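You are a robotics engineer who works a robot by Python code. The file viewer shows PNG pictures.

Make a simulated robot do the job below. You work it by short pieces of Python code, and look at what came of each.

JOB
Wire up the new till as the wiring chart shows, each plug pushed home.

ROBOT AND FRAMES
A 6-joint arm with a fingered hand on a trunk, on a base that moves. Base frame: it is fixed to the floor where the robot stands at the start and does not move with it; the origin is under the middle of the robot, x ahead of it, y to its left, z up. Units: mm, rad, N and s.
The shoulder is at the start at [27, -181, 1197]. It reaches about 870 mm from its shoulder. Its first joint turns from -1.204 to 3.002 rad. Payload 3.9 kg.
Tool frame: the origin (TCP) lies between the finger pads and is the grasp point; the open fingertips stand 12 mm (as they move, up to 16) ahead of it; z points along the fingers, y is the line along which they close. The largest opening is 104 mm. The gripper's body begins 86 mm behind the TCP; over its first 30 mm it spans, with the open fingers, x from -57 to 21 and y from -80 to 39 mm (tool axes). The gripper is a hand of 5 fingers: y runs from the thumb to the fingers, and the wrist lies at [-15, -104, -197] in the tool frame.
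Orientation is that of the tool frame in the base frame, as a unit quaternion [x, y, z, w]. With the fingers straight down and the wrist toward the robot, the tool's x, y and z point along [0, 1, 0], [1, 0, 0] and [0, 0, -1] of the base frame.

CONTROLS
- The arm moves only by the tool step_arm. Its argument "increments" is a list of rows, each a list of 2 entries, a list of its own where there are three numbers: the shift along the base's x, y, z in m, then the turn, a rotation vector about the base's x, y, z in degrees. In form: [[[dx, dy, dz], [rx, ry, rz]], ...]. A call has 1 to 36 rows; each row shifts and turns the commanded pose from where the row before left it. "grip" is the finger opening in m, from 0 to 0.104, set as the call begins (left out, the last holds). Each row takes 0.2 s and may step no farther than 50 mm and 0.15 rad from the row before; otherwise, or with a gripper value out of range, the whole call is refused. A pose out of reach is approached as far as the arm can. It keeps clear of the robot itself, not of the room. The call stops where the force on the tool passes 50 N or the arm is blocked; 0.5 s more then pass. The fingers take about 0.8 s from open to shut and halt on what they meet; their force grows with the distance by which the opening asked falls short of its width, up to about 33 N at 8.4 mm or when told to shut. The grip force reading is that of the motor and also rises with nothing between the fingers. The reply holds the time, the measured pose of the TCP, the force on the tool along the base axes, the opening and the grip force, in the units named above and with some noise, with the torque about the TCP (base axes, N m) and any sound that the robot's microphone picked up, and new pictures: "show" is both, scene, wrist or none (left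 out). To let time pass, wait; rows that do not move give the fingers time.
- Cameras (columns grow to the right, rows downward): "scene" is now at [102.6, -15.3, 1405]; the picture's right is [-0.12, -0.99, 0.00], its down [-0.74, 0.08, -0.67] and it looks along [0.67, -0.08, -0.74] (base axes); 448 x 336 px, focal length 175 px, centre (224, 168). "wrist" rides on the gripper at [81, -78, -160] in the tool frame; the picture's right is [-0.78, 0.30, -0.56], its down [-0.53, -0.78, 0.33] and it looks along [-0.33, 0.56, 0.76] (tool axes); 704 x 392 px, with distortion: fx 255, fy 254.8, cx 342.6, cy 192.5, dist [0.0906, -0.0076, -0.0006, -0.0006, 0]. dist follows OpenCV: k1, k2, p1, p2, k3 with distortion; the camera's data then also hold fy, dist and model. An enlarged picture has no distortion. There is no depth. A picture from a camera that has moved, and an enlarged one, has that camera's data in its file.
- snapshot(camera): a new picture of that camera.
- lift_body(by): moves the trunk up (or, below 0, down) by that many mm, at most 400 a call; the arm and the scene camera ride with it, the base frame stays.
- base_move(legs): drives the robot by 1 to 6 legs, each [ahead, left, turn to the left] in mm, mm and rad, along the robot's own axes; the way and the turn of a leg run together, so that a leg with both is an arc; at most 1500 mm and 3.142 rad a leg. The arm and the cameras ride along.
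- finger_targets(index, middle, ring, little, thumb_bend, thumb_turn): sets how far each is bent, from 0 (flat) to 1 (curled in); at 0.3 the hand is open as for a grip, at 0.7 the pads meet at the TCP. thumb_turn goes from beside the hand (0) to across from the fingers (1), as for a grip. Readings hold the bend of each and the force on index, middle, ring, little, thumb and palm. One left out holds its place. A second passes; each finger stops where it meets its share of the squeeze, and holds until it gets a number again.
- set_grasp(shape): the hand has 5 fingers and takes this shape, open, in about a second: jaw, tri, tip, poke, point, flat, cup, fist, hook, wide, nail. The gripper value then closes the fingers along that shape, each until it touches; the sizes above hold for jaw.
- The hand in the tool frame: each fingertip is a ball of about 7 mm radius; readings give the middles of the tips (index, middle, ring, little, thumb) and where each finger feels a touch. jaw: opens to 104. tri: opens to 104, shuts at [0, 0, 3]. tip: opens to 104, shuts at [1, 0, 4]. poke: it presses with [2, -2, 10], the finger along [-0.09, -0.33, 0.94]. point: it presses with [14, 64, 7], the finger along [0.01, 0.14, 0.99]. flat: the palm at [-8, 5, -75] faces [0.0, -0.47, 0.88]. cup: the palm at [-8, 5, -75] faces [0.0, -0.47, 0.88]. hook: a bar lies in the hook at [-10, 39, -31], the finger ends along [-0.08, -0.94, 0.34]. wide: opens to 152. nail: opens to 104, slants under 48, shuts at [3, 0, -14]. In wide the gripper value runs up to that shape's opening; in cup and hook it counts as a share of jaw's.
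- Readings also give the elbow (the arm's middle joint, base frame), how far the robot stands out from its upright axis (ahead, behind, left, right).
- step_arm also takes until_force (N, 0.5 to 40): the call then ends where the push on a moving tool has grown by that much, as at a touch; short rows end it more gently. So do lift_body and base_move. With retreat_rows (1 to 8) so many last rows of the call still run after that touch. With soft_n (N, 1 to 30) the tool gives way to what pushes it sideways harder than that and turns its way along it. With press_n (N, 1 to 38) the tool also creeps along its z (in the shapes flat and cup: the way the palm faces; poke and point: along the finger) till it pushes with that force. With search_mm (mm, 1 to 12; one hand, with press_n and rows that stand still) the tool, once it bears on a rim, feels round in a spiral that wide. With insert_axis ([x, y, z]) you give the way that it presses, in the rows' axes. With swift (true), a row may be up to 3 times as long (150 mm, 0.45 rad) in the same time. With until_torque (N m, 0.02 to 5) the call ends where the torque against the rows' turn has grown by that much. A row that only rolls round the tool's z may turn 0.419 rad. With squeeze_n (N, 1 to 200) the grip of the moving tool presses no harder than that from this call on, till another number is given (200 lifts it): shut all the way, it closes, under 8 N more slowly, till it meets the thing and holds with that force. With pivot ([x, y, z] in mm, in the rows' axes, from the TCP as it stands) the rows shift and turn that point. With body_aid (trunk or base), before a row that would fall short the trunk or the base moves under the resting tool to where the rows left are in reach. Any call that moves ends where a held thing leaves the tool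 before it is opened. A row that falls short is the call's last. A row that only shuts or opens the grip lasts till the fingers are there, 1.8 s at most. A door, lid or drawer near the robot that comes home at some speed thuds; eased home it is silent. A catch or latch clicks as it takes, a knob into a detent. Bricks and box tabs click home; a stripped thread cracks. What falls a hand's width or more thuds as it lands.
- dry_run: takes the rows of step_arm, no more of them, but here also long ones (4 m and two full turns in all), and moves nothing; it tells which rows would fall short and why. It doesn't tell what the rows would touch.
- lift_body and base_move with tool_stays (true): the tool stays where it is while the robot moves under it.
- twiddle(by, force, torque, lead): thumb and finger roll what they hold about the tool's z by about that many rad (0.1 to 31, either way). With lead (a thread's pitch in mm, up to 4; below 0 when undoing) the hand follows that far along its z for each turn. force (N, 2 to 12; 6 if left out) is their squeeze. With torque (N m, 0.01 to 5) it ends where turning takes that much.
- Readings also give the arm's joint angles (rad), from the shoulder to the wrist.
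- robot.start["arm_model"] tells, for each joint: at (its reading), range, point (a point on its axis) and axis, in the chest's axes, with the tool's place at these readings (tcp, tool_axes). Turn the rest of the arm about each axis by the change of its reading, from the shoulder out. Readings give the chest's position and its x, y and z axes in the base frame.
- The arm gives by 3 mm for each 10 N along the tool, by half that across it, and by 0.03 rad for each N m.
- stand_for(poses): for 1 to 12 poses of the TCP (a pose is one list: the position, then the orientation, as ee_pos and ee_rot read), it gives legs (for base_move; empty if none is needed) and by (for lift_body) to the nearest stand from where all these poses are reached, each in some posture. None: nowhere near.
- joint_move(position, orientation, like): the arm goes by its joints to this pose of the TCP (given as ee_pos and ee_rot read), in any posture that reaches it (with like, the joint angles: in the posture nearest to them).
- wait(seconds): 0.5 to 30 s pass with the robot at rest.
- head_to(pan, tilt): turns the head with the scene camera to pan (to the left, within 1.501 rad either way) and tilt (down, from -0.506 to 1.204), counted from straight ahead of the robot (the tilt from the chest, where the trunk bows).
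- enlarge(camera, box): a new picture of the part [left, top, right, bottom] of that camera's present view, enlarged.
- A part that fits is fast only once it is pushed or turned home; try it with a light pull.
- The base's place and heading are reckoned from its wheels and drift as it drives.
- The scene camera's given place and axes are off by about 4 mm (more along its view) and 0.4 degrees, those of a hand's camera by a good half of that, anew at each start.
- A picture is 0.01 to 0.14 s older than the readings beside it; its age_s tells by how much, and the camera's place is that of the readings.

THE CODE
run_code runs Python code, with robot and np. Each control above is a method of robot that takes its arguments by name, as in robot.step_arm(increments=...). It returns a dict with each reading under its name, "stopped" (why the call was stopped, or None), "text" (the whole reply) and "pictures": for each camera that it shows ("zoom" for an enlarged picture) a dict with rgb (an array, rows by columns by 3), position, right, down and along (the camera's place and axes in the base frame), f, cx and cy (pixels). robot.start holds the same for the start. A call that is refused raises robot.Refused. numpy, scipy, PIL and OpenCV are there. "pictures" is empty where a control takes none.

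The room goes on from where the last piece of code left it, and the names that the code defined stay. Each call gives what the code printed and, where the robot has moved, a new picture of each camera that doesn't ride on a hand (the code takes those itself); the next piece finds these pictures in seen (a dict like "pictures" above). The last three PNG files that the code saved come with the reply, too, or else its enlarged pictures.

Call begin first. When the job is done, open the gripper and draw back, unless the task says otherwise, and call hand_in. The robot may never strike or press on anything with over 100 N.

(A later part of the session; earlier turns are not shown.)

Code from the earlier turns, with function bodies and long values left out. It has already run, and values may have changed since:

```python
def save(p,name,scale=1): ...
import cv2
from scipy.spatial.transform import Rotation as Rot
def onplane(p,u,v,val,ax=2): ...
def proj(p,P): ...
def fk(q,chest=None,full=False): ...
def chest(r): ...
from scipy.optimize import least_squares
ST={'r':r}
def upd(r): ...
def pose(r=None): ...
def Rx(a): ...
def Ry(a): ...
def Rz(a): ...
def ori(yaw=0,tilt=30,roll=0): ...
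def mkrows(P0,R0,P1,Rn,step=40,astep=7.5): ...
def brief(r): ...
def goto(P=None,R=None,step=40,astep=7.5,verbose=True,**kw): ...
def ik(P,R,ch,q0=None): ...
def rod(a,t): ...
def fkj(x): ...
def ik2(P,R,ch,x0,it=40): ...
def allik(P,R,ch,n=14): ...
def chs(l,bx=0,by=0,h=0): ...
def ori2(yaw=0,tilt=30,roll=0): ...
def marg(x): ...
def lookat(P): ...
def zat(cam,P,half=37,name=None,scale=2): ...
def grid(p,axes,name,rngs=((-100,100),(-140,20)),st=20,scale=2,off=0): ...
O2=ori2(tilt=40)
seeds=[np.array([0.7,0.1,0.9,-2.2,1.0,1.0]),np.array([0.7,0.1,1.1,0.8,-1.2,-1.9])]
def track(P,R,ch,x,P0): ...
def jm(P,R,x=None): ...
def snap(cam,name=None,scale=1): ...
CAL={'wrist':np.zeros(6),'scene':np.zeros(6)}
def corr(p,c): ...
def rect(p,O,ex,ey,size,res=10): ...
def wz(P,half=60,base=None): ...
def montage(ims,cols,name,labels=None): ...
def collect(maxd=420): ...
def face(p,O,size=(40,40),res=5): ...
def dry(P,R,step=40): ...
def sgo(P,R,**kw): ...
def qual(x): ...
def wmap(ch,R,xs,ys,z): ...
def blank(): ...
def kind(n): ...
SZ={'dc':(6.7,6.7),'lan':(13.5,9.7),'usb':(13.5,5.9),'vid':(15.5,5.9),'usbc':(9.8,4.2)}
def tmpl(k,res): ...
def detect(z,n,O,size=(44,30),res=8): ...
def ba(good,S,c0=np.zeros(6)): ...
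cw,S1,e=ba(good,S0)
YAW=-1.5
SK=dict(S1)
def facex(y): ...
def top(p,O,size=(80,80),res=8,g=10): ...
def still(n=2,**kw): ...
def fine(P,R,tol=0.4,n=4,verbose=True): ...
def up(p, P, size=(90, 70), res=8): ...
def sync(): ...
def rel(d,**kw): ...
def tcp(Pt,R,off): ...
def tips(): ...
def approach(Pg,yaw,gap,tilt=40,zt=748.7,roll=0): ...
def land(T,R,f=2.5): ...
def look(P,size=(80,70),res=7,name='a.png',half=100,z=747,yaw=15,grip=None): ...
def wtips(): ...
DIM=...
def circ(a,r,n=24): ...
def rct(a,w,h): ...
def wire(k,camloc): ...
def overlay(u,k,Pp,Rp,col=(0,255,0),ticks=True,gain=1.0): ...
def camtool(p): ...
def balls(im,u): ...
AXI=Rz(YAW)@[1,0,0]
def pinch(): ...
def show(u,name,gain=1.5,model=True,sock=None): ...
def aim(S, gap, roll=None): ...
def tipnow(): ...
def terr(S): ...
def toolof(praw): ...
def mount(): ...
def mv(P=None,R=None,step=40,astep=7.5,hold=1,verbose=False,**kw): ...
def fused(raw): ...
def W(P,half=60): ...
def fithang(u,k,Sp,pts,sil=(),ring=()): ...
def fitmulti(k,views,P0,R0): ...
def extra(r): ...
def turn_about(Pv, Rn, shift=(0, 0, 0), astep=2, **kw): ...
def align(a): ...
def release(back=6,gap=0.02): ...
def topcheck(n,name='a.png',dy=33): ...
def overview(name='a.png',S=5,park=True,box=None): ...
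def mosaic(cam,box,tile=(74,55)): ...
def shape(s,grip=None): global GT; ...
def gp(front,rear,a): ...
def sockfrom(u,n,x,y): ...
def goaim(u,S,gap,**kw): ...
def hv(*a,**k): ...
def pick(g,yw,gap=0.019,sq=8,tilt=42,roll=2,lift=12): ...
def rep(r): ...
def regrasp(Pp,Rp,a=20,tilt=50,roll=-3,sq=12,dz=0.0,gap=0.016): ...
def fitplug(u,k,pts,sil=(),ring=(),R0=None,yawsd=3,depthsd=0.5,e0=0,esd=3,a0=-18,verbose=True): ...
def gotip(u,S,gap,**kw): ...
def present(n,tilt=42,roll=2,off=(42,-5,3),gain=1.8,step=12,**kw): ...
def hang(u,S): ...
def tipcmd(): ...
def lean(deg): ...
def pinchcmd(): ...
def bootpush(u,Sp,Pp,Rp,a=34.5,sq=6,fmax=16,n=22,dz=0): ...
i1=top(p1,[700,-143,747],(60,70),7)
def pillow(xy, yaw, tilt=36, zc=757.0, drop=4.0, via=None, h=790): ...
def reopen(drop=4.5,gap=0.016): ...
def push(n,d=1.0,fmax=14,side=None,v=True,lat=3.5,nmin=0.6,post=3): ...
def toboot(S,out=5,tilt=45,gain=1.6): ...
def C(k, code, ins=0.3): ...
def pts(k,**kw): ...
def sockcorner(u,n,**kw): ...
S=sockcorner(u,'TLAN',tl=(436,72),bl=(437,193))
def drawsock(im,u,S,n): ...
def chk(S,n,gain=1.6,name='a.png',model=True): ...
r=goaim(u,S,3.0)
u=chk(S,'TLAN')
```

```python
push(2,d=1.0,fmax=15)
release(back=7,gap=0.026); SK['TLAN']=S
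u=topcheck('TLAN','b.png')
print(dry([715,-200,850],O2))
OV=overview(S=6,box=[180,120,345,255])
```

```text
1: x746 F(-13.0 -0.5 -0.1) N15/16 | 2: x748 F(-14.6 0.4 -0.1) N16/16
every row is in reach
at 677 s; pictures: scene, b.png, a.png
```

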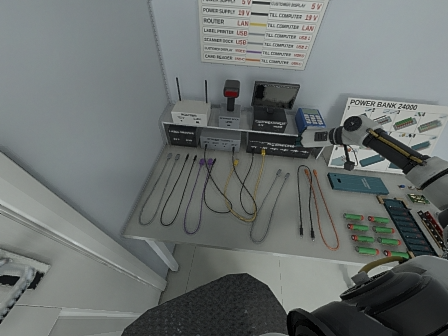

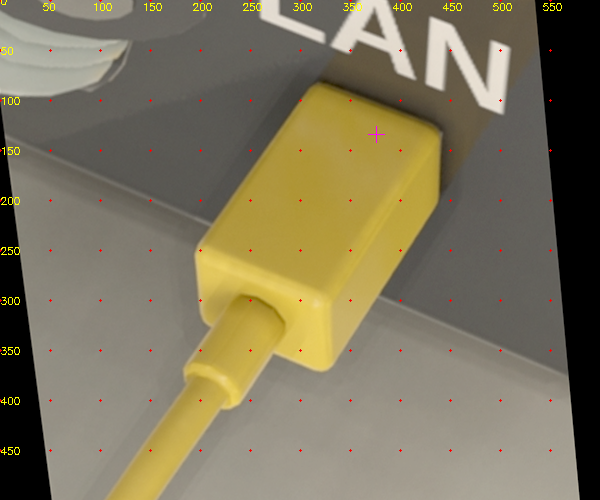

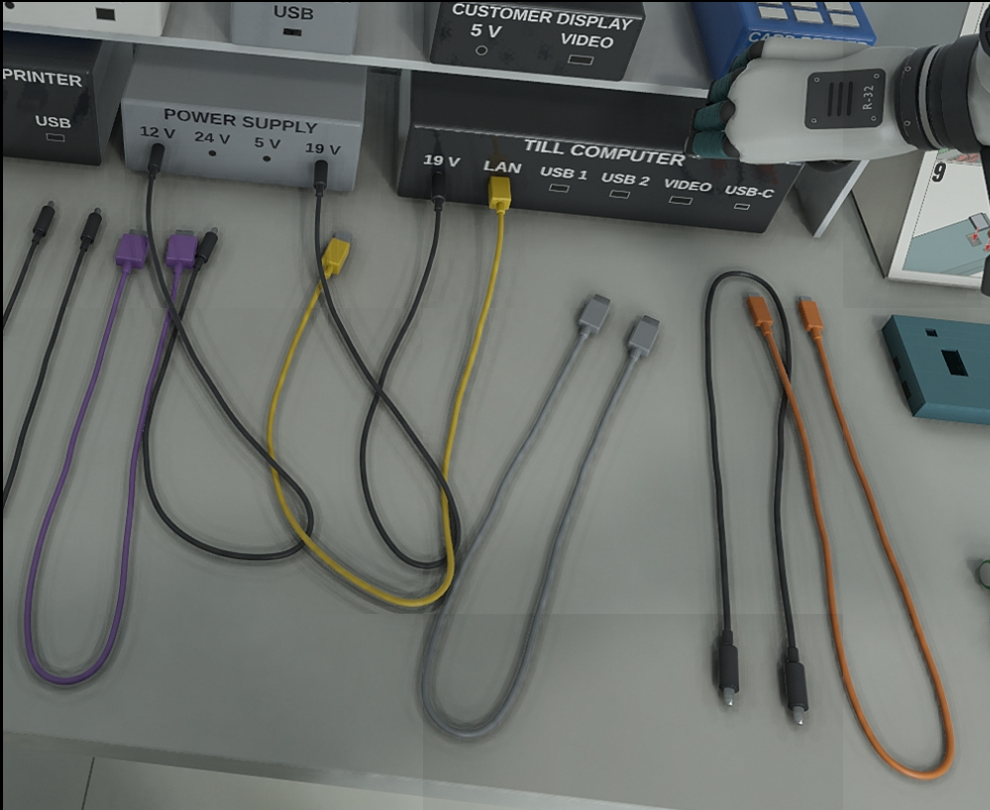

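```python
def scal(o,obs):
    # correct a scene view from known points
    def f(v):
        q=corr(o,v*[1,1,1,1e-3,1e-3,1e-3]); return np.r_[np.concatenate([(proj(q,X)[0]-uv)/1.0 for X,uv in obs]),v[:3]/4,v[3:]/7]
    s=least_squares(f,np.zeros(6)); print('scene cal',s.x,np.round(s.fun[:-6],1)); return s.x*[1,1,1,1e-3,1e-3,1e-3]
off=np.array([0.8,0.4,-1.2])
for n in ('TUSB1','TUSB2','TVID','TUSBC'): SK[n]=SK['TLAN']+Rz(YAW)@[0,-48*(1+['TUSB1','TUSB2','TVID','TUSBC'].index(n)),0]
for n in ('RLAN','SUSB','D5','DVID','PUSB'): SK[n]=S1[n]+off
SK['R12']=SK['RLAN']+Rz(YAW)@[0,70,0]; SK['P24']=SK['PUSB']+Rz(YAW)@[0,60,0]
CAL['scene']=scal(OV,[(SK[n],uv) for n,uv in dict(S24=(212,153),S5=(266,158),PUSB=(55,137),TUSB1=(559,188),TUSB2=(620,194),TVID=(681,200),TUSBC=(741,207),D5=(481,50),DVID=(580,60),SUSB=(292,32),RLAN=(106,14)).items()])
q=corr(OV,CAL['scene'])
for n,uv in dict(H1f=(730,690),H1r=(728,644),H2f=(798,708),H2r=(795,661),G1=(594,314),G2=(643,335),I1=(761,314),I2=(810,319),Hloop=(735,272),E1=(336,258)).items(): print(n,onplane(q,*uv,747))
def anyik(P,R,ch):
    best=None
    for sd in seeds+[np.array([0.9,1.9,1.9,2.0,-1.6,0.3]),np.array([0.69,0.1,0.9,-0.8,-1.13,2.0])]:
        x,e,el=ik2(np.array(P,float),R,ch,sd,40)
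        if e<1 and x[4]<0: return x
def path_ok(ps,ch,x0=None):
    x=np.array(x0 if x0 is not None else seeds[1]); x,e,el=ik2(np.array(ps[0][0],float),ps[0][1],ch,x,60); out=[]
    if e>1: return [-1]
    for (Pa,Ra),(Pb,Rb) in zip(ps[:-1],ps[1:]):
        rv=Rot.from_matrix(Rb@Ra.T).as_rotvec(); m=1e9
        for k in np.linspace(0,1,7):
            x,e,el=ik2(np.array(Pa)+(np.array(Pb)-np.array(Pa))*k,Rot.from_rotvec(rv*k).as_matrix()@Ra,ch,x,20)
            m=min(m,-1 if e>1 else min(qual(x),marg(x)*200,(el[2]-840)))
        out.append(round(m))
    return out
ps=[([385,-300,735],ori2(0,0)),([385,-300,790],ori2(0,0)),([430,-200,790],ori2(-70,0)),([520,-180,790],ori2(-140,0)),([520,-180,735],ori2(-140,0))]
for l in (50,0,-50):
  for bx in (-100,-200,-300):
    for h in (-10,10,25):
        print(l,bx,h,path_ok(ps,chs(l,bx,0,h)))
```

```text
scene cal [ 0.96  3.49  5.03 -7.29  0.76 -5.02] [ 0.   0.3  0.5  0.8  1.2  0.1 -0.3 -0.1 -0.6 -0.1 -0.7 -0.   0.5 -1.  -0.1  0.8  0.4  0.4  0.4  0.2 -1.2 -1.3]
H1f [ 376.75 -241.34  747.  ]
H1r [ 404.15 -246.08  747.  ]
H2f [ 369.87 -278.29  747.  ]
H2r [ 397.38 -283.64  747.  ]
G1 [ 651.4  -199.86  747.  ]
G2 [ 635.08 -233.58  747.  ]
I1 [ 665.18 -326.82  747.  ]
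I2 [ 664.26 -363.18  747.  ]
Hloop [ 706.35 -316.4   747.  ]
E1 [686.25  -6.5  747.  ]
50 -100 -10 [-1]
50 -100 10 [58, 68, 68, 66]
50 -100 25 [49, 48, 80, 92]
50 -200 -10 [-1]
50 -200 10 [-1]
50 -200 25 [-1]
50 -300 -10 [-1]
50 -300 10 [-1]
50 -300 25 [-1]
0 -100 -10 [12, 12, 0, 0]
0 -100 10 [69, 48, 43, 66]
0 -100 25 [1, -1, -1, -1]
0 -200 -10 [-1]
0 -200 10 [6, 41, 40, -1]
0 -200 25 [42, 47, 79, 64]
0 -300 -10 [-1]
0 -300 10 [-1]
0 -300 25 [-1]
-50 -100 -10 [-1, -1, -1, -1]
-50 -100 10 [57, 1, -11, 18]
-50 -100 25 [-1]
-50 -200 -10 [-1]
-50 -200 10 [27, 25, 25, 61]
-50 -200 25 [39, 24, 34, 51]
-50 -300 -10 [-1]
-50 -300 10 [-1]
-50 -300 25 [-1]
at 677 s; pictures: none, as the robot has not moved
```

```python
mv([700,-150,860],O2)
r=upd(robot.base_move(legs=[[0,0,-0.24]],tool_stays=True)); print(brief(r),r['robot x, y, heading'],r['chest position'],r['joint angles']); sync()
def survey(poses,ns,size=(30,24)):
    ob=[]
    for P,R in poses:
        t=dry(P,R)
        if 'short' in t: print('skip',P,t[:150]); continue
        mv(P,R,step=30); upd(robot.wait(seconds=0.5)); s=snap('wrist')
        for n in ns:
            u_,v_=proj(s,SK[n])[0]
            if np.linalg.norm(SK[n]-s['position'])>330 or (u_>345 and v_>140 and v_>140+(u_-420)*0.6): continue
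            z=wz(SK[n],60,s)
            if z is None: continue
            z=fused(z); uv,sc,X=detect(z,n,SK[n],size)
            if sc>0.82: ob.append((n,z,uv))
    return ob
def refit(ob,yawsd=0.4,verbose=True):
    # rigid shift and turn of the whole row, from rays to the sockets
    global YAW,AXI
    c=np.mean([SK[n] for n,_,_ in ob],0)
    def tf(v,X): return c+Rz(v[3])@(X-c)+v[:3]
    def f(v): return np.r_[np.concatenate([(proj(z,tf(v,SK[n]))[0]-uv)/z['f']*np.linalg.norm(SK[n]-z['position'])/0.6 for n,z,uv in ob]),v[:2]/6,v[2]/2,v[3]/yawsd]
    s=least_squares(f,np.zeros(4),loss='soft_l1'); print('refit',s.x,len(ob),'rms',np.sqrt(np.mean(s.fun[:-4]**2))*0.6)
    if verbose: print([(n,np.round(s.fun[2*i:2*i+2]*0.6,1).tolist()) for i,(n,_,_) in enumerate(ob)])
    for n in SK: SK[n]=tf(s.x,SK[n])
    YAW+=s.x[3]; AXI=Rz(YAW)@[1,0,0]; print('YAW',YAW)
ob=survey([([700,-170,830],O2),([700,-250,830],ori2(-15,40)),([705,-230,840],ori2(15,20)),([700,-300,830],ori2(10,35))],['TUSB1','TUSB2','TVID','TUSBC','S5','S24'])
refit(ob)
```

```text
pos [701.2, -147.7, 858.6] F [-0.2, 0.1, -0.1] T [0.02, 0.0, -0.02] gap 27.7 ff [0.0, 0.0, 0.0, 0.0, 0.1, 0.0] [7.0, 16.2, 0.208] [15.2, 11.7, 1142.6] [0.663, 0.426, 0.0, 1.632, 0.937, -1.389, -1.466]
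refit [-1.43  3.97 -0.19  0.  ] 1 rms 0.022837001983012476
[('TUSB2', [0.0, 0.0])]
YAW -1.5
at 689 s; pictures: scene, 1238_zoom.png, 1239_zoom.png, 1240_zoom.png
```

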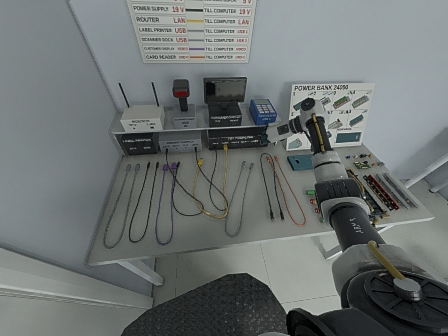

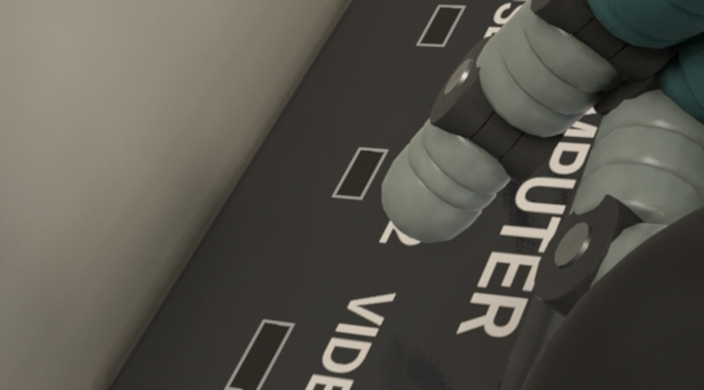

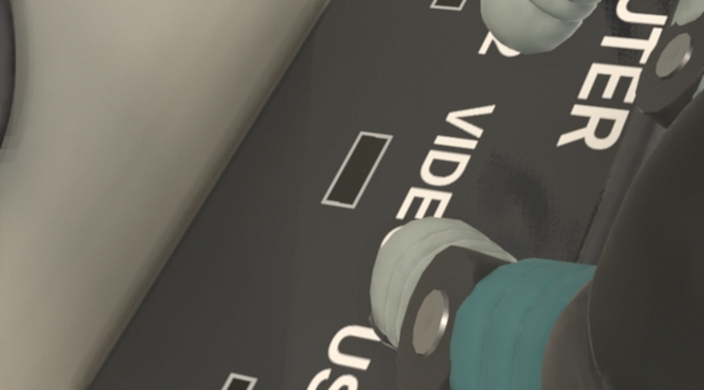

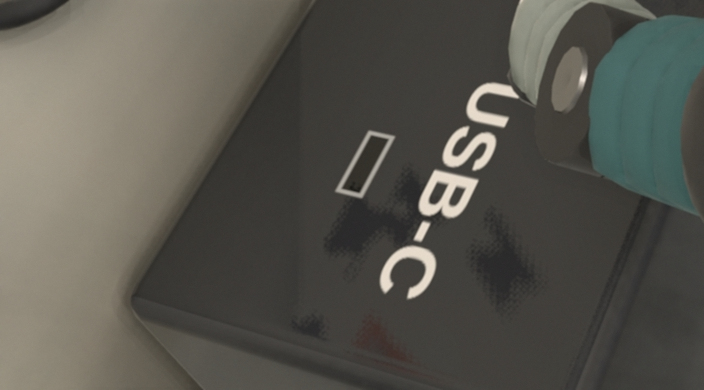

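```python
SZ.update({'dc':(6.4,6.4),'lan':(12.8,9.1),'usb':(12.9,5.5),'vid':(14.9,5.5),'usbc':(9.3,3.8)})
ob=survey([([700,-300,830],ori2(10,35)),([705,-230,840],ori2(15,20)),([700,-250,830],ori2(-15,40)),([700,-170,830],O2)],['TUSB1','TUSB2','TVID','TUSBC'])
refit(ob)
p=look([645,-215],size=(80,70),res=8,half=100,grip=0.024); save(dict(rgb=top(p,[645,-215,751.5],(80,70),8)),'a.png'); save(up(p,[645,-215,748],(70,50),9),'b.png')
```

```text
refit [ 2.16  0.35 -0.71 -0.14] 12 rms 0.37499677889158867
[('TUSB2', [-0.1, 0.9]), ('TVID', [-0.2, 0.6]), ('TUSBC', [-0.3, 0.3]), ('TUSB1', [-0.2, -0.3]), ('TUSB2', [-0.2, -0.5]), ('TVID', [-0.3, -0.8]), ('TUSB1', [0.3, 0.3]), ('TUSB2', [0.3, 0.1]), ('TVID', [0.3, 0.1]), ('TUSBC', [0.2, -0.0]), ('TUSB1', [0.1, -0.2]), ('TUSB2', [0.1, -0.5])]
YAW -1.6362733103112885
at 699 s; pictures: scene, a.png, b.png
```

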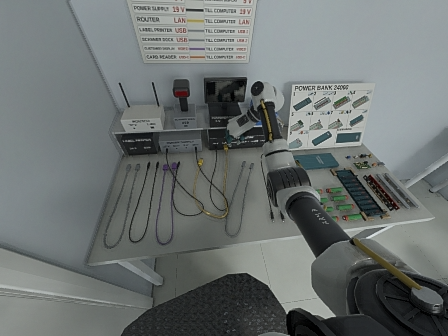

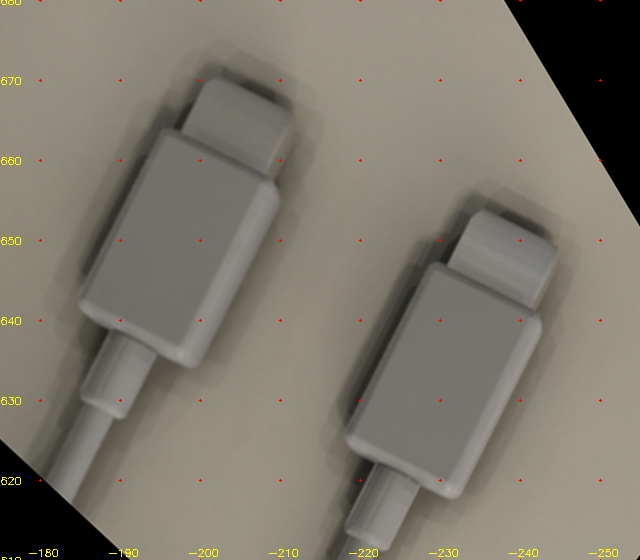

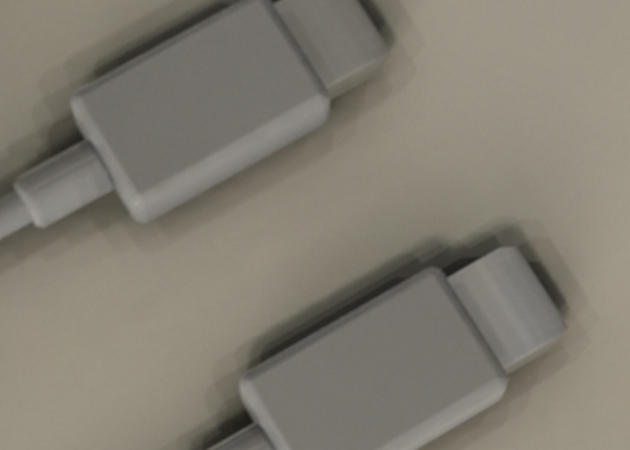

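```python
DIM['usb'].update(w=15.2,h=9.5,L=26,tl=9,tw=12,th=4.5)
g,yw=gp((644.5,-235.3),(622,-225),16)
pick(g,yw,gap=0.023,sq=12,tilt=42,roll=2,lift=12); u0=hv()
rel([0,0,12],step=8)
u=present('TUSB2',off=(46,-10,0))
montage([show(u0,None,model=False),show(u,None,model=False,sock='TUSB2',gain=1.5)],2,'a.png')
```

```text
landed [-1.48 -1.23 -0.89] tips [ 637.07 -213.25  749.11] [ 622.13 -247.22  748.73]
pos [629.9, -228.3, 751.9] F [1.19, -0.28, 3.1] gap 10.9 ff [14.1, 0.0, 0.1, 0.0, 10.2] mid [ 631.37 -230.77  748.52] touch: [[2.2, 7.7, 5.9], -, -, -, [-0.2, -9.5, 3.6]] 
pos [627.3, -228.2, 763.0] F [-0.1, 0.9, -0.3] gap 10.7 ff [4.7, 0.0, 0.0, 0.0, 4.5] mid [ 627.89 -230.1   759.58] touch: [[0.8, 7.3, 4.0], -, -, -, [2.1, -9.8, 5.2]] 
pos [711.9, -231.9, 772.7] F [-0.1, -0.6, -0.4] gap 10.7 ff [4.7, 0.0, 0.1, 0.1, 4.2] mid [ 714.39 -233.14  770.02] touch: [[1.3, 6.4, 3.6], -, -, -, [1.2, -9.3, 4.6]]
at 713 s; pictures: scene, a.png
```

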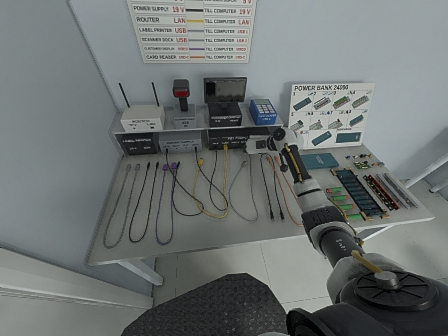

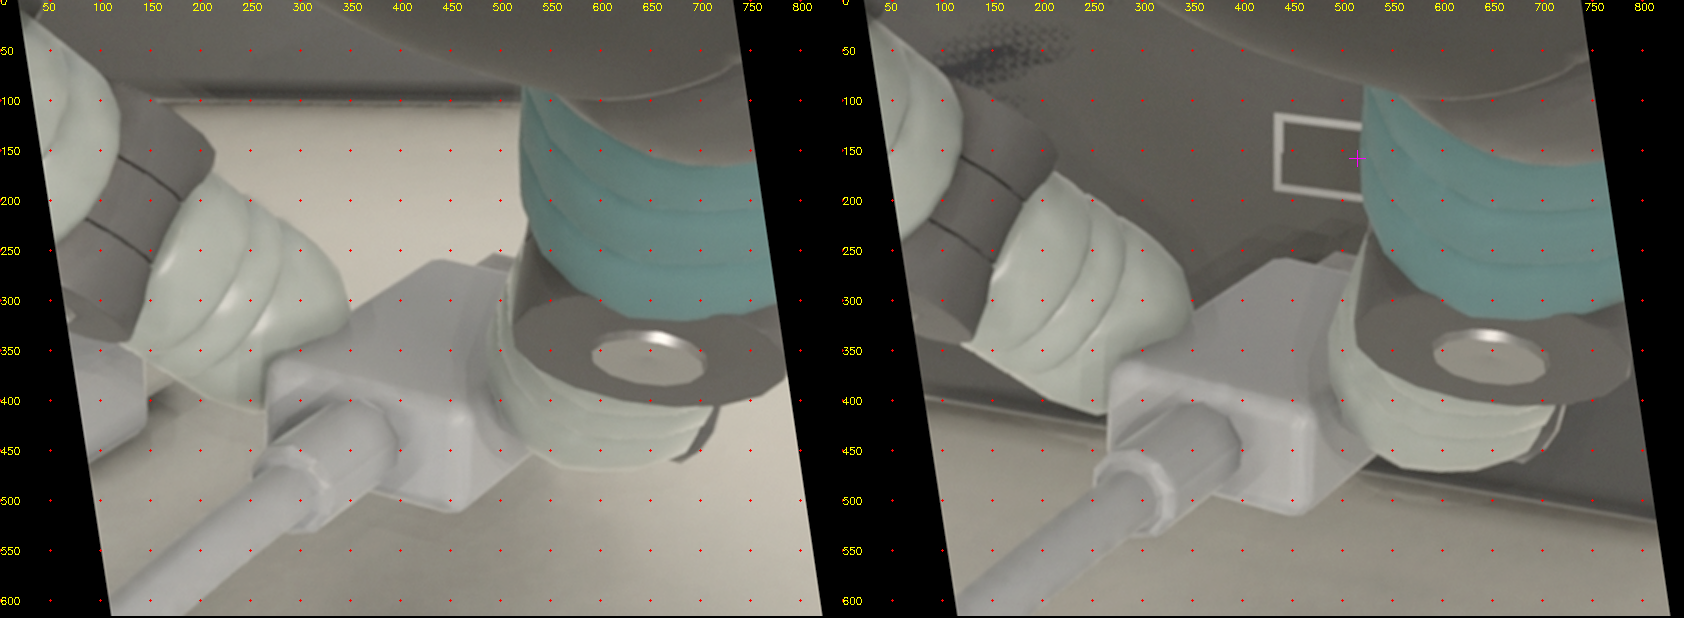

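```python
DIM['usb'].update(h=8.8)
Pp,Rp=fitplug(u,'usb',pts('usb',rtl=(269,368),rtr=(462,405),rbr=(462,513),ftl=(437,258),boot=(293,493),Ttl=(492,251)),e0=3,a0=-17,yawsd=4)
S=sockcorner(u,'TUSB2',tl=(432,112),bl=(432,190))
r=goaim(u,S,2.5); rep(r)
u=chk(S,'TUSB2')
```

```text
plug front [ 732.96 -233.86  764.71] ypr [-2.86  1.33  1.14] pinch in plug [-18.7    0.14   5.95] res [ 0.6 -0.4 -0.1 -0.5 -0.5  0.2 -1.7 -0.2  0.3  0.5  1.2  0.2]
socket [[ 0.    0.72 -0.21]
 [ 0.    0.71 -0.34]]
pos [727.5, -220.7, 777.5] F [-0.9, 0.0, -0.5] gap 10.7 ff [4.7, 0.0, 0.0, 0.0, 4.3] mid [ 729.96 -221.69  775.45] touch: [[0.9, 6.4, 4.6], -, -, -, [-1.5, -9.2, 3.3]]
at 715 s; pictures: scene, a.png
```

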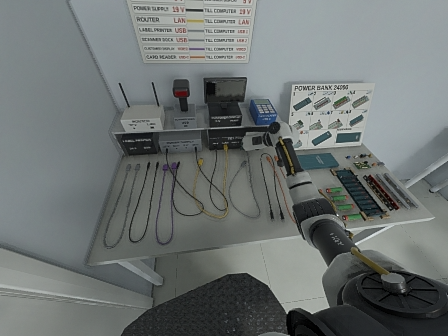

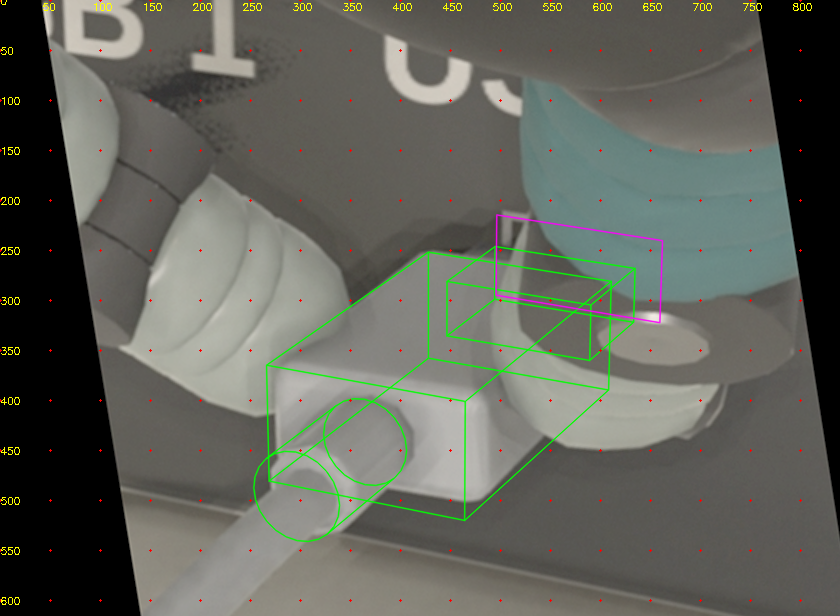

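```python
Pp,Rp=fitplug(u,'usb',pts('usb',rtl=(275,366),rtr=(480,388),rbr=(481,498),ftl=(440,250),boot=(310,489),Ttl=(498,243)),e0=4,a0=-18,yawsd=4)
S=sockcorner(u,'TUSB2',tl=(503,209))
r=goaim(u,S,1.5); rep(r); u0=hv()
sn=push(14,d=1.0,fmax=5,lat=2.5); u=hv(); rep(ST['r'])
montage([drawsock(show(x,None,gain=1.5),x,S,'TUSB2') for x in (u0,u)],2,'a.png')
```

```text
plug front [ 749.32 -222.31  769.23] ypr [-0.63  0.67 -3.01] pinch in plug [-19.84   0.41   6.32] res [ 1.8 -0.3 -1.6  0.  -0.5  0.3 -1.4  0.1  0.6 -0.1  0.7 -0.1]
socket [[0.   0.13 0.28]]
pos [725.3, -221.3, 777.9] F [-1.3, 0.2, -0.7] gap 10.8 ff [4.6, 0.1, 0.0, 0.0, 4.3] mid [ 727.25 -222.66  775.69] touch: [[1.5, 7.9, 4.0], -, -, -, [-0.2, -8.8, 4.2]] 
1: x728 F(-0.1 -0.3 0.1) N5/4 | 2: x728 F(0.0 -0.0 -0.1) N5/4 | 3: x729 F(-0.1 0.1 0.2) N5/4 | 4: x730 F(-0.1 -0.3 -0.1) N5/4 | 5: x731 F(-0.2 -0.3 -0.4) N0/0 ['stopped in row 3: the held thing left the tool; the commanded pose is now the measured one']
pos [731.3, -220.5, 778.5] F [0.28, -0.1, -0.09] gap 0.2 ff [0.1, 0.0, 0.0, 0.1, 0.0] mid [ 733.04 -221.75  775.4 ]
at 721 s; pictures: scene, a.png
```

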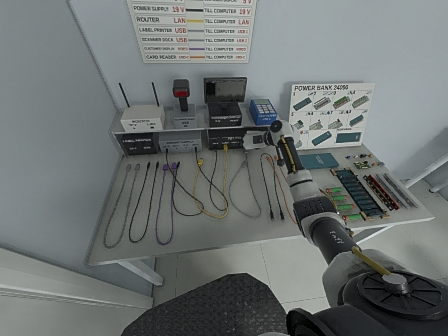

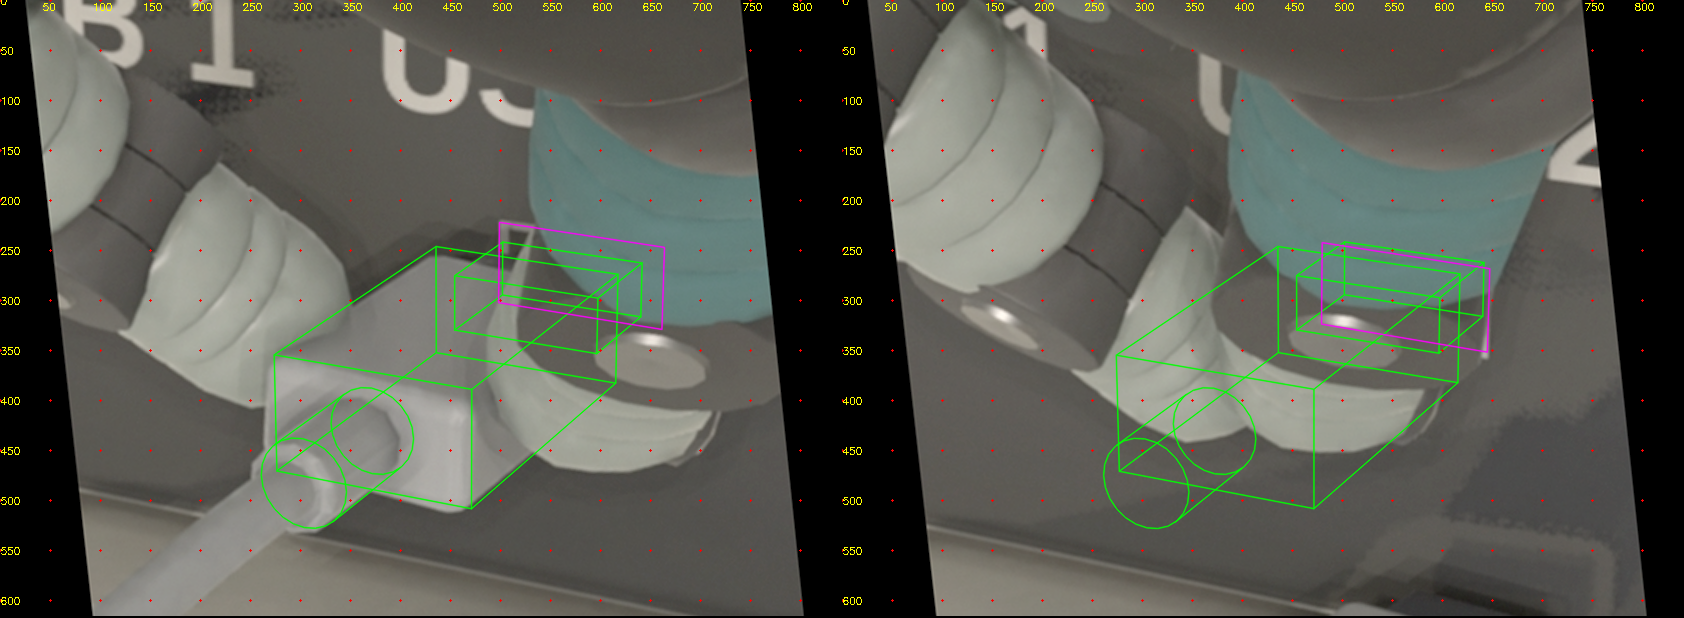

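```python
rel([-15,0,25],step=10,grip=0.026); shape('nail')
p=look([730,-222],size=(70,70),res=8,half=90,grip=0.024); save(dict(rgb=top(p,[730,-222,750.3],(70,70),8)),'a.png')
```

```text
at 727 s; pictures: scene, a.png
```

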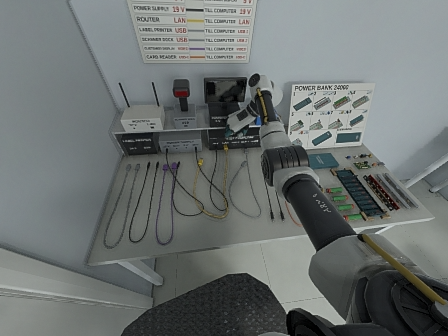

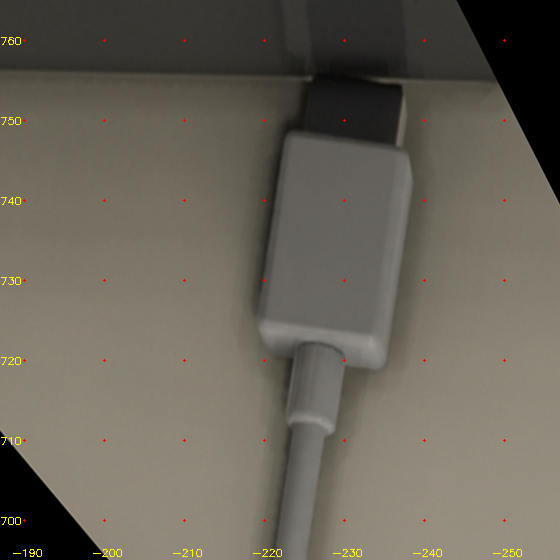

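```python
g,yw=gp((747.7,-230.3),(723,-226.8),19)
pick(g,yw,gap=0.024,sq=10,tilt=45,roll=2,lift=12); u0=hv()
u=present('TUSB2',tilt=45,off=(42,-4,2))
montage([show(u0,None,model=False),show(u,None,model=False,sock='TUSB2',gain=1.5)],2,'a.png')
```

```text
landed [-0.92  0.1  -2.51] tips [ 731.7  -207.32  746.43] [ 726.15 -246.77  746.95]
pos [740.9, -227.6, 740.3] F [-0.23, -0.41, 3.21] gap 11.9 ff [11.3, 0.1, 0.0, 0.0, 12.9] mid [ 728.18 -227.12  749.52] touch: [[1.7, 7.5, -9.3], -, -, -, [2.5, -8.6, -9.9]] 
pos [741.0, -227.8, 752.4] F [-0.4, -0.2, -0.3] gap 11.1 ff [5.4, 0.0, 0.0, 0.0, 5.3] mid [ 728.1  -227.61  760.62] touch: [[1.7, 7.4, -12.3], -, -, -, [3.0, -9.0, -13.0]] 
pos [728.4, -226.0, 762.3] F [0.1, 0.4, -0.8] gap 11.1 ff [5.1, 0.0, 0.1, 0.0, 5.1] mid [ 715.56 -227.28  770.52] touch: [[2.5, 7.5, -12.1], -, -, -, [2.8, -9.0, -12.3]]
at 739 s; pictures: scene, a.png
```

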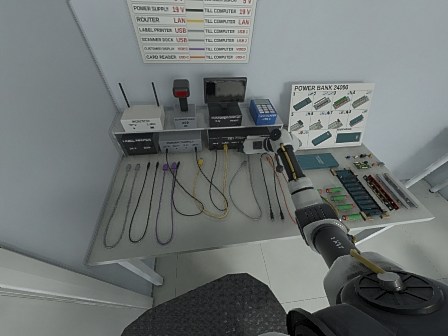

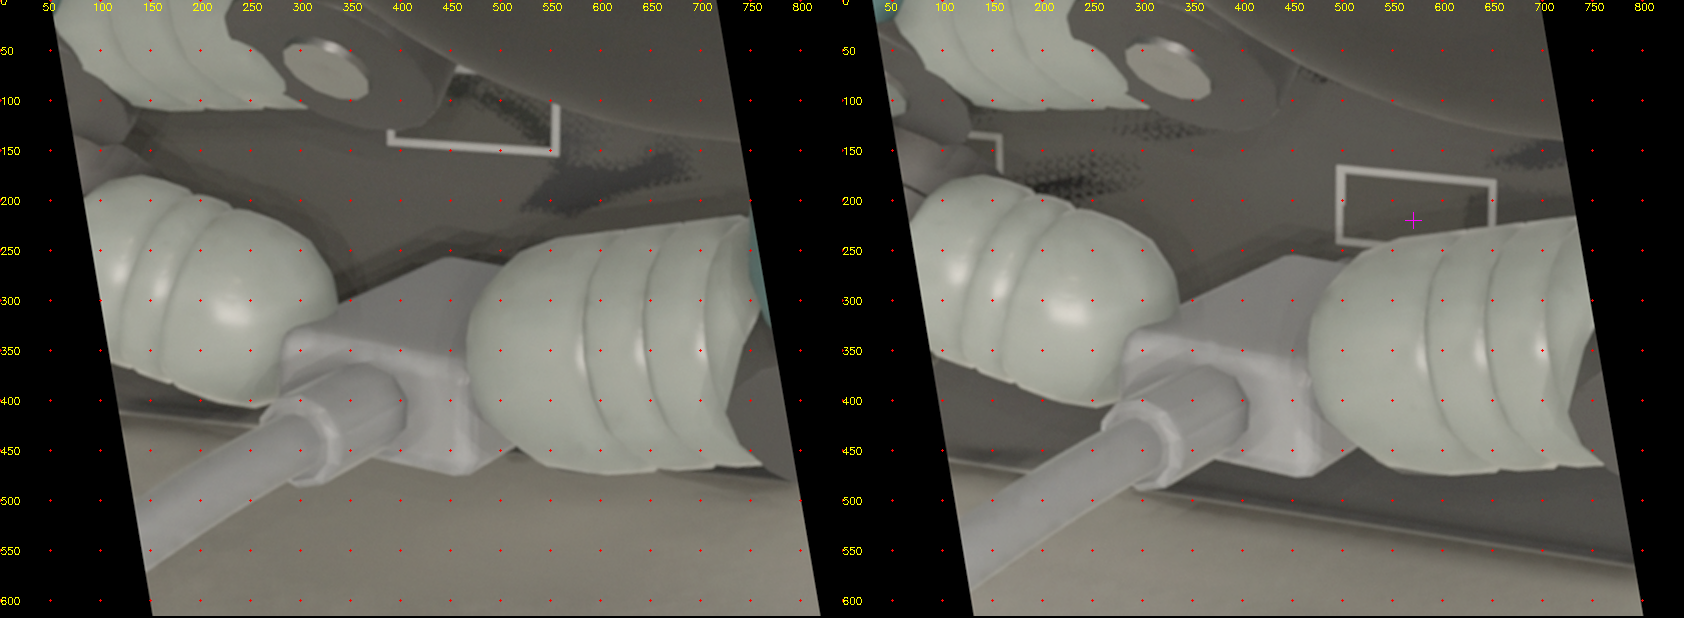

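```python
Pp,Rp=fitplug(u,'usb',pts('usb',rtl=(286,336),rtr=(470,366),rbr=(470,475),ftl=(447,255),boot=(301,443)),e0=3,a0=-19,yawsd=3)
S=sockcorner(u,'TUSB2',tl=(495,164),tr=(655,180),bl=(495,245))
r=goaim(u,S,1.5); rep(r); u=chk(S,'TUSB2')
```

```text
plug front [ 739.24 -227.97  766.23] ypr [-2.9  0.8  1.1] pinch in plug [-22.7    0.04   4.98] res [-0.4 -0.6  0.2 -0.8 -0.2  0.5  0.1  0.2  0.2  0.7]
socket [[ 0.    0.04  0.85]
 [ 0.   -0.33  0.75]
 [ 0.   -0.02  0.62]]
pos [740.2, -221.3, 766.1] F [-1.1, -0.8, 0.4] gap 11.1 ff [5.3, 0.0, 0.0, 0.1, 5.2] mid [ 727.55 -222.69  774.59] touch: [[2.7, 6.8, -12.0], -, -, -, [1.7, -9.1, -12.9]]
at 740 s; pictures: scene, a.png
```

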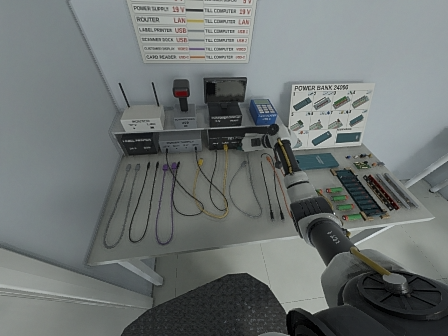

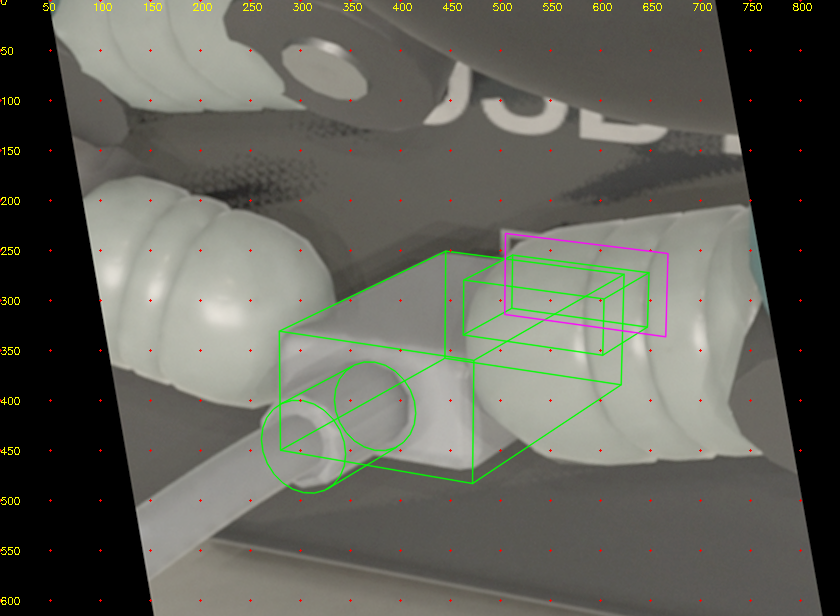

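```python
rel([0,0.3,0.2],squeeze_n=8)
sn=push(14,d=1.0,fmax=4.0,lat=2.2); u=chk(S,'TUSB2'); rep(ST['r'])
```

```text
1: x740 F(-0.3 0.3 0.2) N4/4 | 2: x742 F(-0.2 -0.5 -0.2) N5/5 | 3: x743 F(-0.9 0.4 -0.1) N5/4 | 4: x744 F(-1.9 -0.0 -0.3) N5/5 | 5: x744 F(-2.4 -0.3 0.2) N7/8 | 6: x745 F(-4.5 -0.0 0.1) N8/8
pos [745.1, -221.5, 765.6] F [-4.32, -0.47, 0.59] gap 11.3 ff [7.9, 0.1, 0.1, 0.0, 8.6] mid [ 732.86 -222.33  773.99] touch: [[1.5, 7.7, -11.4], -, -, -, [1.3, -9.5, -10.8]]
at 747 s; pictures: scene, a.png
```

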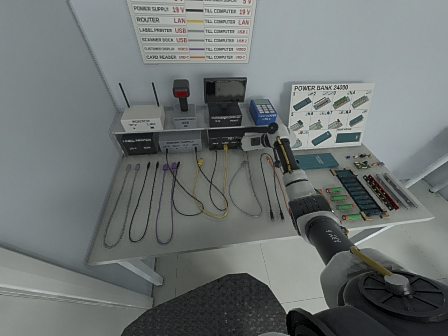

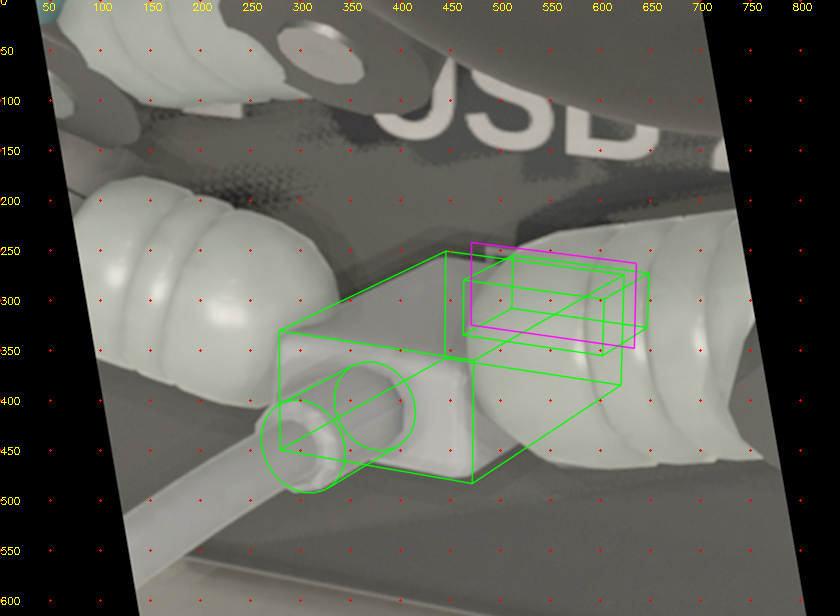

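```python
still(2,squeeze_n=10)
sn=push(4,d=1.0,fmax=7.0,lat=2.2); u=chk(S,'TUSB2'); rep(ST['r'])
```

```text
1: x745 F(-5.7 -0.7 0.8) N11/12 | 2: x745 F(-6.4 -1.2 0.8) N11/13 | 3: x748 F(-6.9 -0.6 1.0) N12/13 | 4: x748 F(-7.2 -0.9 1.0) N12/13
pos [747.9, -219.6, 765.7] F [-7.11, -1.25, 1.11] gap 11.8 ff [11.7, 0.0, 0.0, 0.0, 12.7] mid [ 735.41 -220.29  774.22] touch: [[0.2, 7.6, -10.5], -, -, -, [-0.2, -9.2, -9.5]]
at 752 s; pictures: scene, a.png
```

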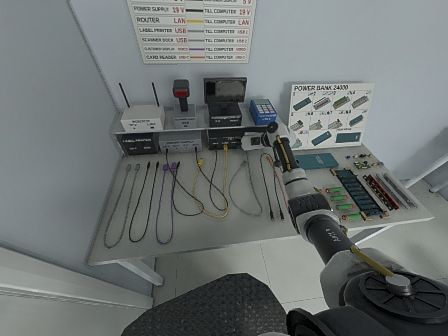

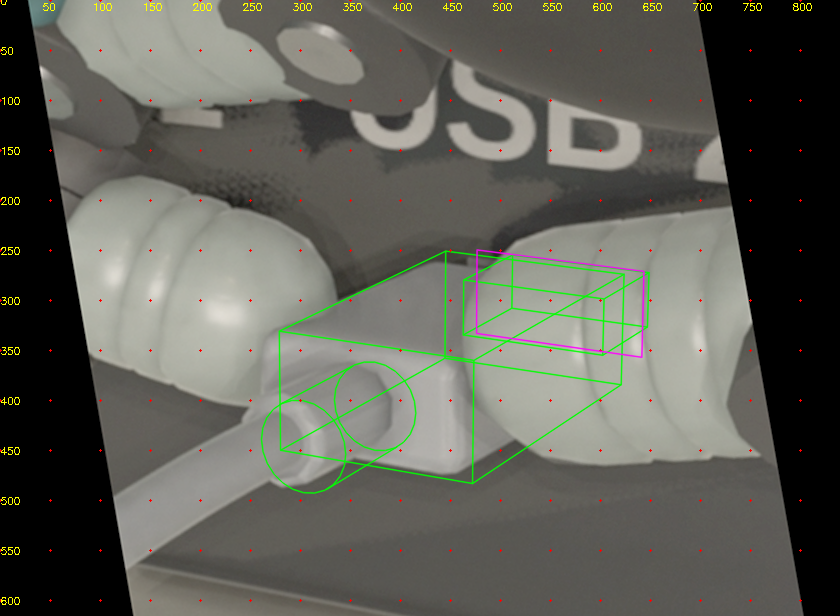

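```python
rel(-AXI*2.5)
u=toboot(S,out=6.5,gain=1.5)
```

```text
pos [747.4, -219.8, 765.4] F [-0.21, -0.35, 0.28] gap 18.5 ff [0.0, 0.0, 0.0, 0.0, 0.0] mid [ 736.12 -219.58  773.07]
at 757 s; pictures: scene, a.png
```

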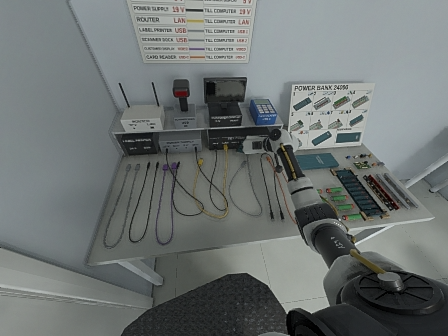

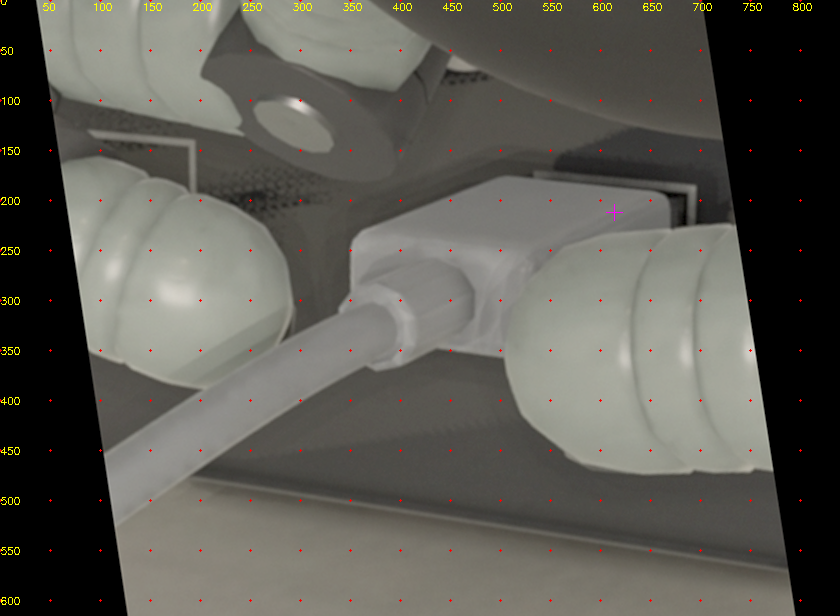

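```python
Sp=sockcorner(u,'TUSB2',tl=(533,170),tr=(697,185))
Pp,Rp=fithang(u,'usb',Sp,pts('usb',boot=(378,325),ftl=(503,177),ftr=(667,194),rtl=(353,236)))
bootpush(u,Sp,Pp,Rp,a=35,fmax=20,n=26)
```

```text
socket [[ 0.    0.25  0.26]
 [ 0.   -0.23  0.23]]
front [ 753.86 -223.    769.42] ypr [-2.43 -0.18 -0.5 ] out by 5.8 res [-0.4  0.5 -0.1  0.3 -0.1 -0.5  0.6 -0.6]
to boot [ 0.56  1.1  -0.19]
pos [730.3, -219.5, 761.0] F [-0.44, 0.17, -0.09] gap 1.1 ff [5.5, 0.1, 0.1, 0.1, 4.9] mid [ 717.4 -223.7  768.2] touch: [[2.2, 0.8, -12.3], -, -, -, [2.7, -6.2, -13.7]] 
to axis [-0.02 -0.6   0.16]
pos [731.0, -221.4, 762.0] F [-1.5, -0.1, 0.5] gap 1.1 ff [5.6, 0.0, 0.0, 0.0, 5.0] mid [ 718.12 -225.64  769.2 ] touch: [[1.4, -0.2, -12.2], -, -, -, [1.5, -5.5, -14.0]] 
1: x731 F(-3.1 0.3 -0.3) N6/6 | 2: x732 F(-2.9 0.5 -0.2) N6/6 | 3: x733 F(-6.0 0.3 -0.1) N8/7 | 4: x733 F(-7.6 0.1 0.0) N8/7 | 5: x734 F(-7.8 0.5 -0.1) N8/7 | 6: x735 F(-8.8 0.2 0.0) N9/7 | 7: x735 F(-9.8 0.3 0.2) N9/8 | 8: x735 F(-11.0 0.2 0.1) N10/8 | 9: x737 F(-9.3 0.1 -0.0) N9/7 | 10: x739 F(-8.8 0.6 -0.7) N10/7 ['heard: snap'] | 11: x739 F(-9.2 0.1 0.7) N10/7 | 12: x739 F(-10.7 0.8 0.0) N10/8 | 13: x739 F(-11.8 0.9 -0.2) N11/8
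pos [739.4, -220.5, 761.8] F [-11.64, 0.85, 0.41] gap 2.8 ff [11.0, 0.0, 0.0, 0.0, 8.4] mid [ 725.62 -223.99  769.99] touch: [[1.2, 1.3, -12.8], -, -, -, [2.3, -6.7, -14.5]]
at 773 s; pictures: scene, a.png
```

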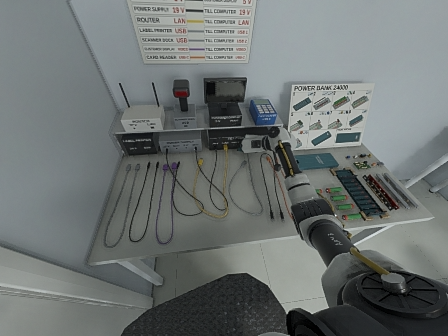

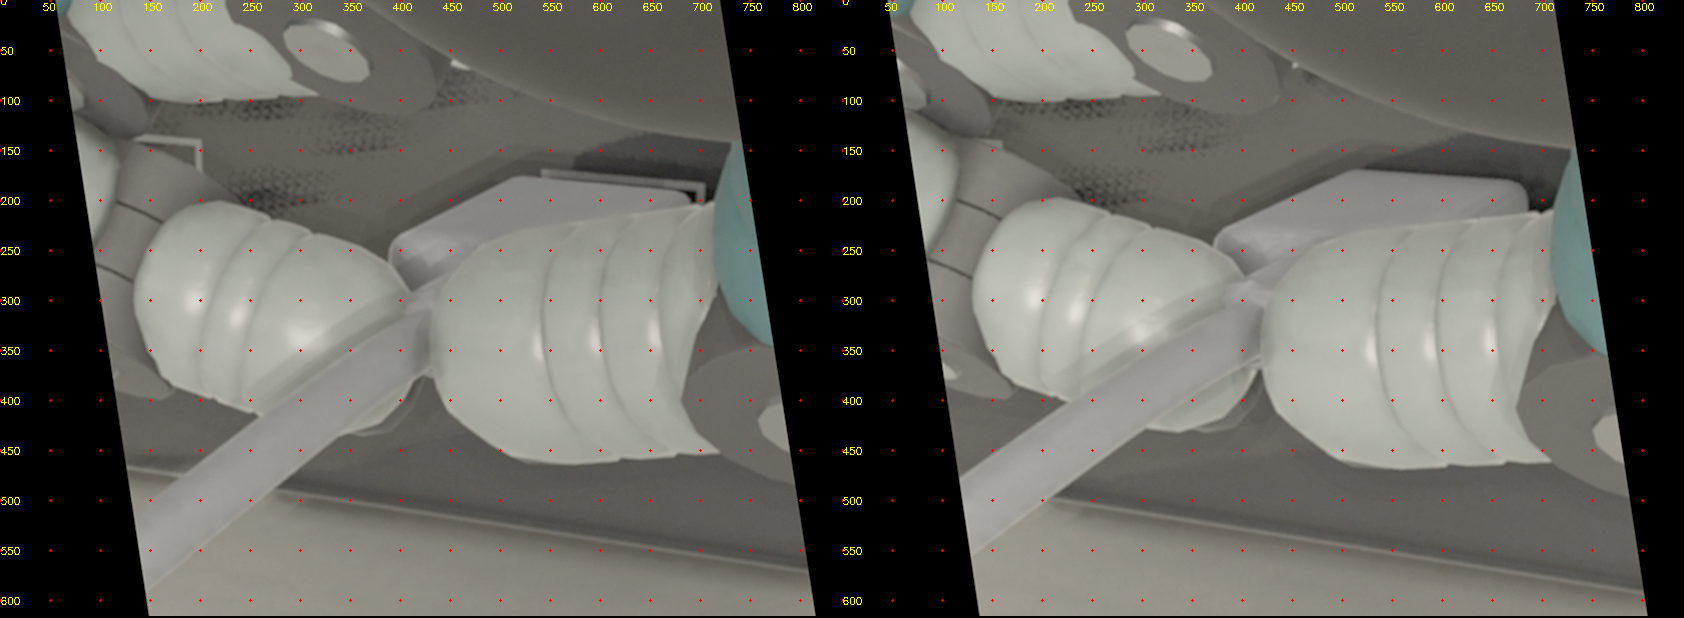

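```python
def finish(n,Sp,gap=0.022,fmax=15.5):
    push(4,d=1.0,fmax=fmax); release(back=7,gap=gap); SK[n]=np.array(Sp)
    u=topcheck(n,None); return show(u,None,model=False,gain=1.6,ticks=False) if False else overlay(u,None,0,0,gain=1.6,ticks=False)
i0=finish('TUSB2',Sp)
p=look([668,-340],size=(90,80),res=8,half=110,grip=0.02); i1=top(p,[668,-340,749],(90,80),8)
montage([i0,i1],2,'a.png')
```

```text
1: x740 F(-14.8 2.1 -0.1) N14/10 | 2: x740 F(-15.2 1.9 -0.3) N14/10 | 3: x741 F(-17.6 1.9 0.2) N16/11
would fall short: row 3 (row 3: the arm is stretched; short by 22.0 mm and 0.017 rad; the last pose is in reach with the trunk moved by -50.0 mm; with body_aid the robot looks for a place from which the rows are in reach)
Traceback (most recent call last):
  File "code124", line 5, in <module>
    p=look([668,-340],size=(90,80),res=8,half=110,grip=0.02); i1=top(p,[668,-340,749],(90,80),8)
                                                                 ~~~^^^^^^^^^^^^^^^^^^^^^^^^^^^^
  File "code24", line 10, in top
    im=rect(p,O,[0,-1,0],[-1,0,0],size,res)
  File "code19", line 9, in rect
    uv=proj(p,P.reshape(-1,3)).reshape(H,W,2).astype(np.float32)-PIXOFF
       ~~~~^^^^^^^^^^^^^^^^^^^
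  File "code3", line 17, in proj
    P=np.atleast_2d(np.array(P,float)); c=(P-p['position'])@camR(p)
                                             ~^^^^^^^^^^^^
TypeError: 'NoneType' object is not subscriptable
at 784 s; pictures: scene, 1401_zoom.png
```

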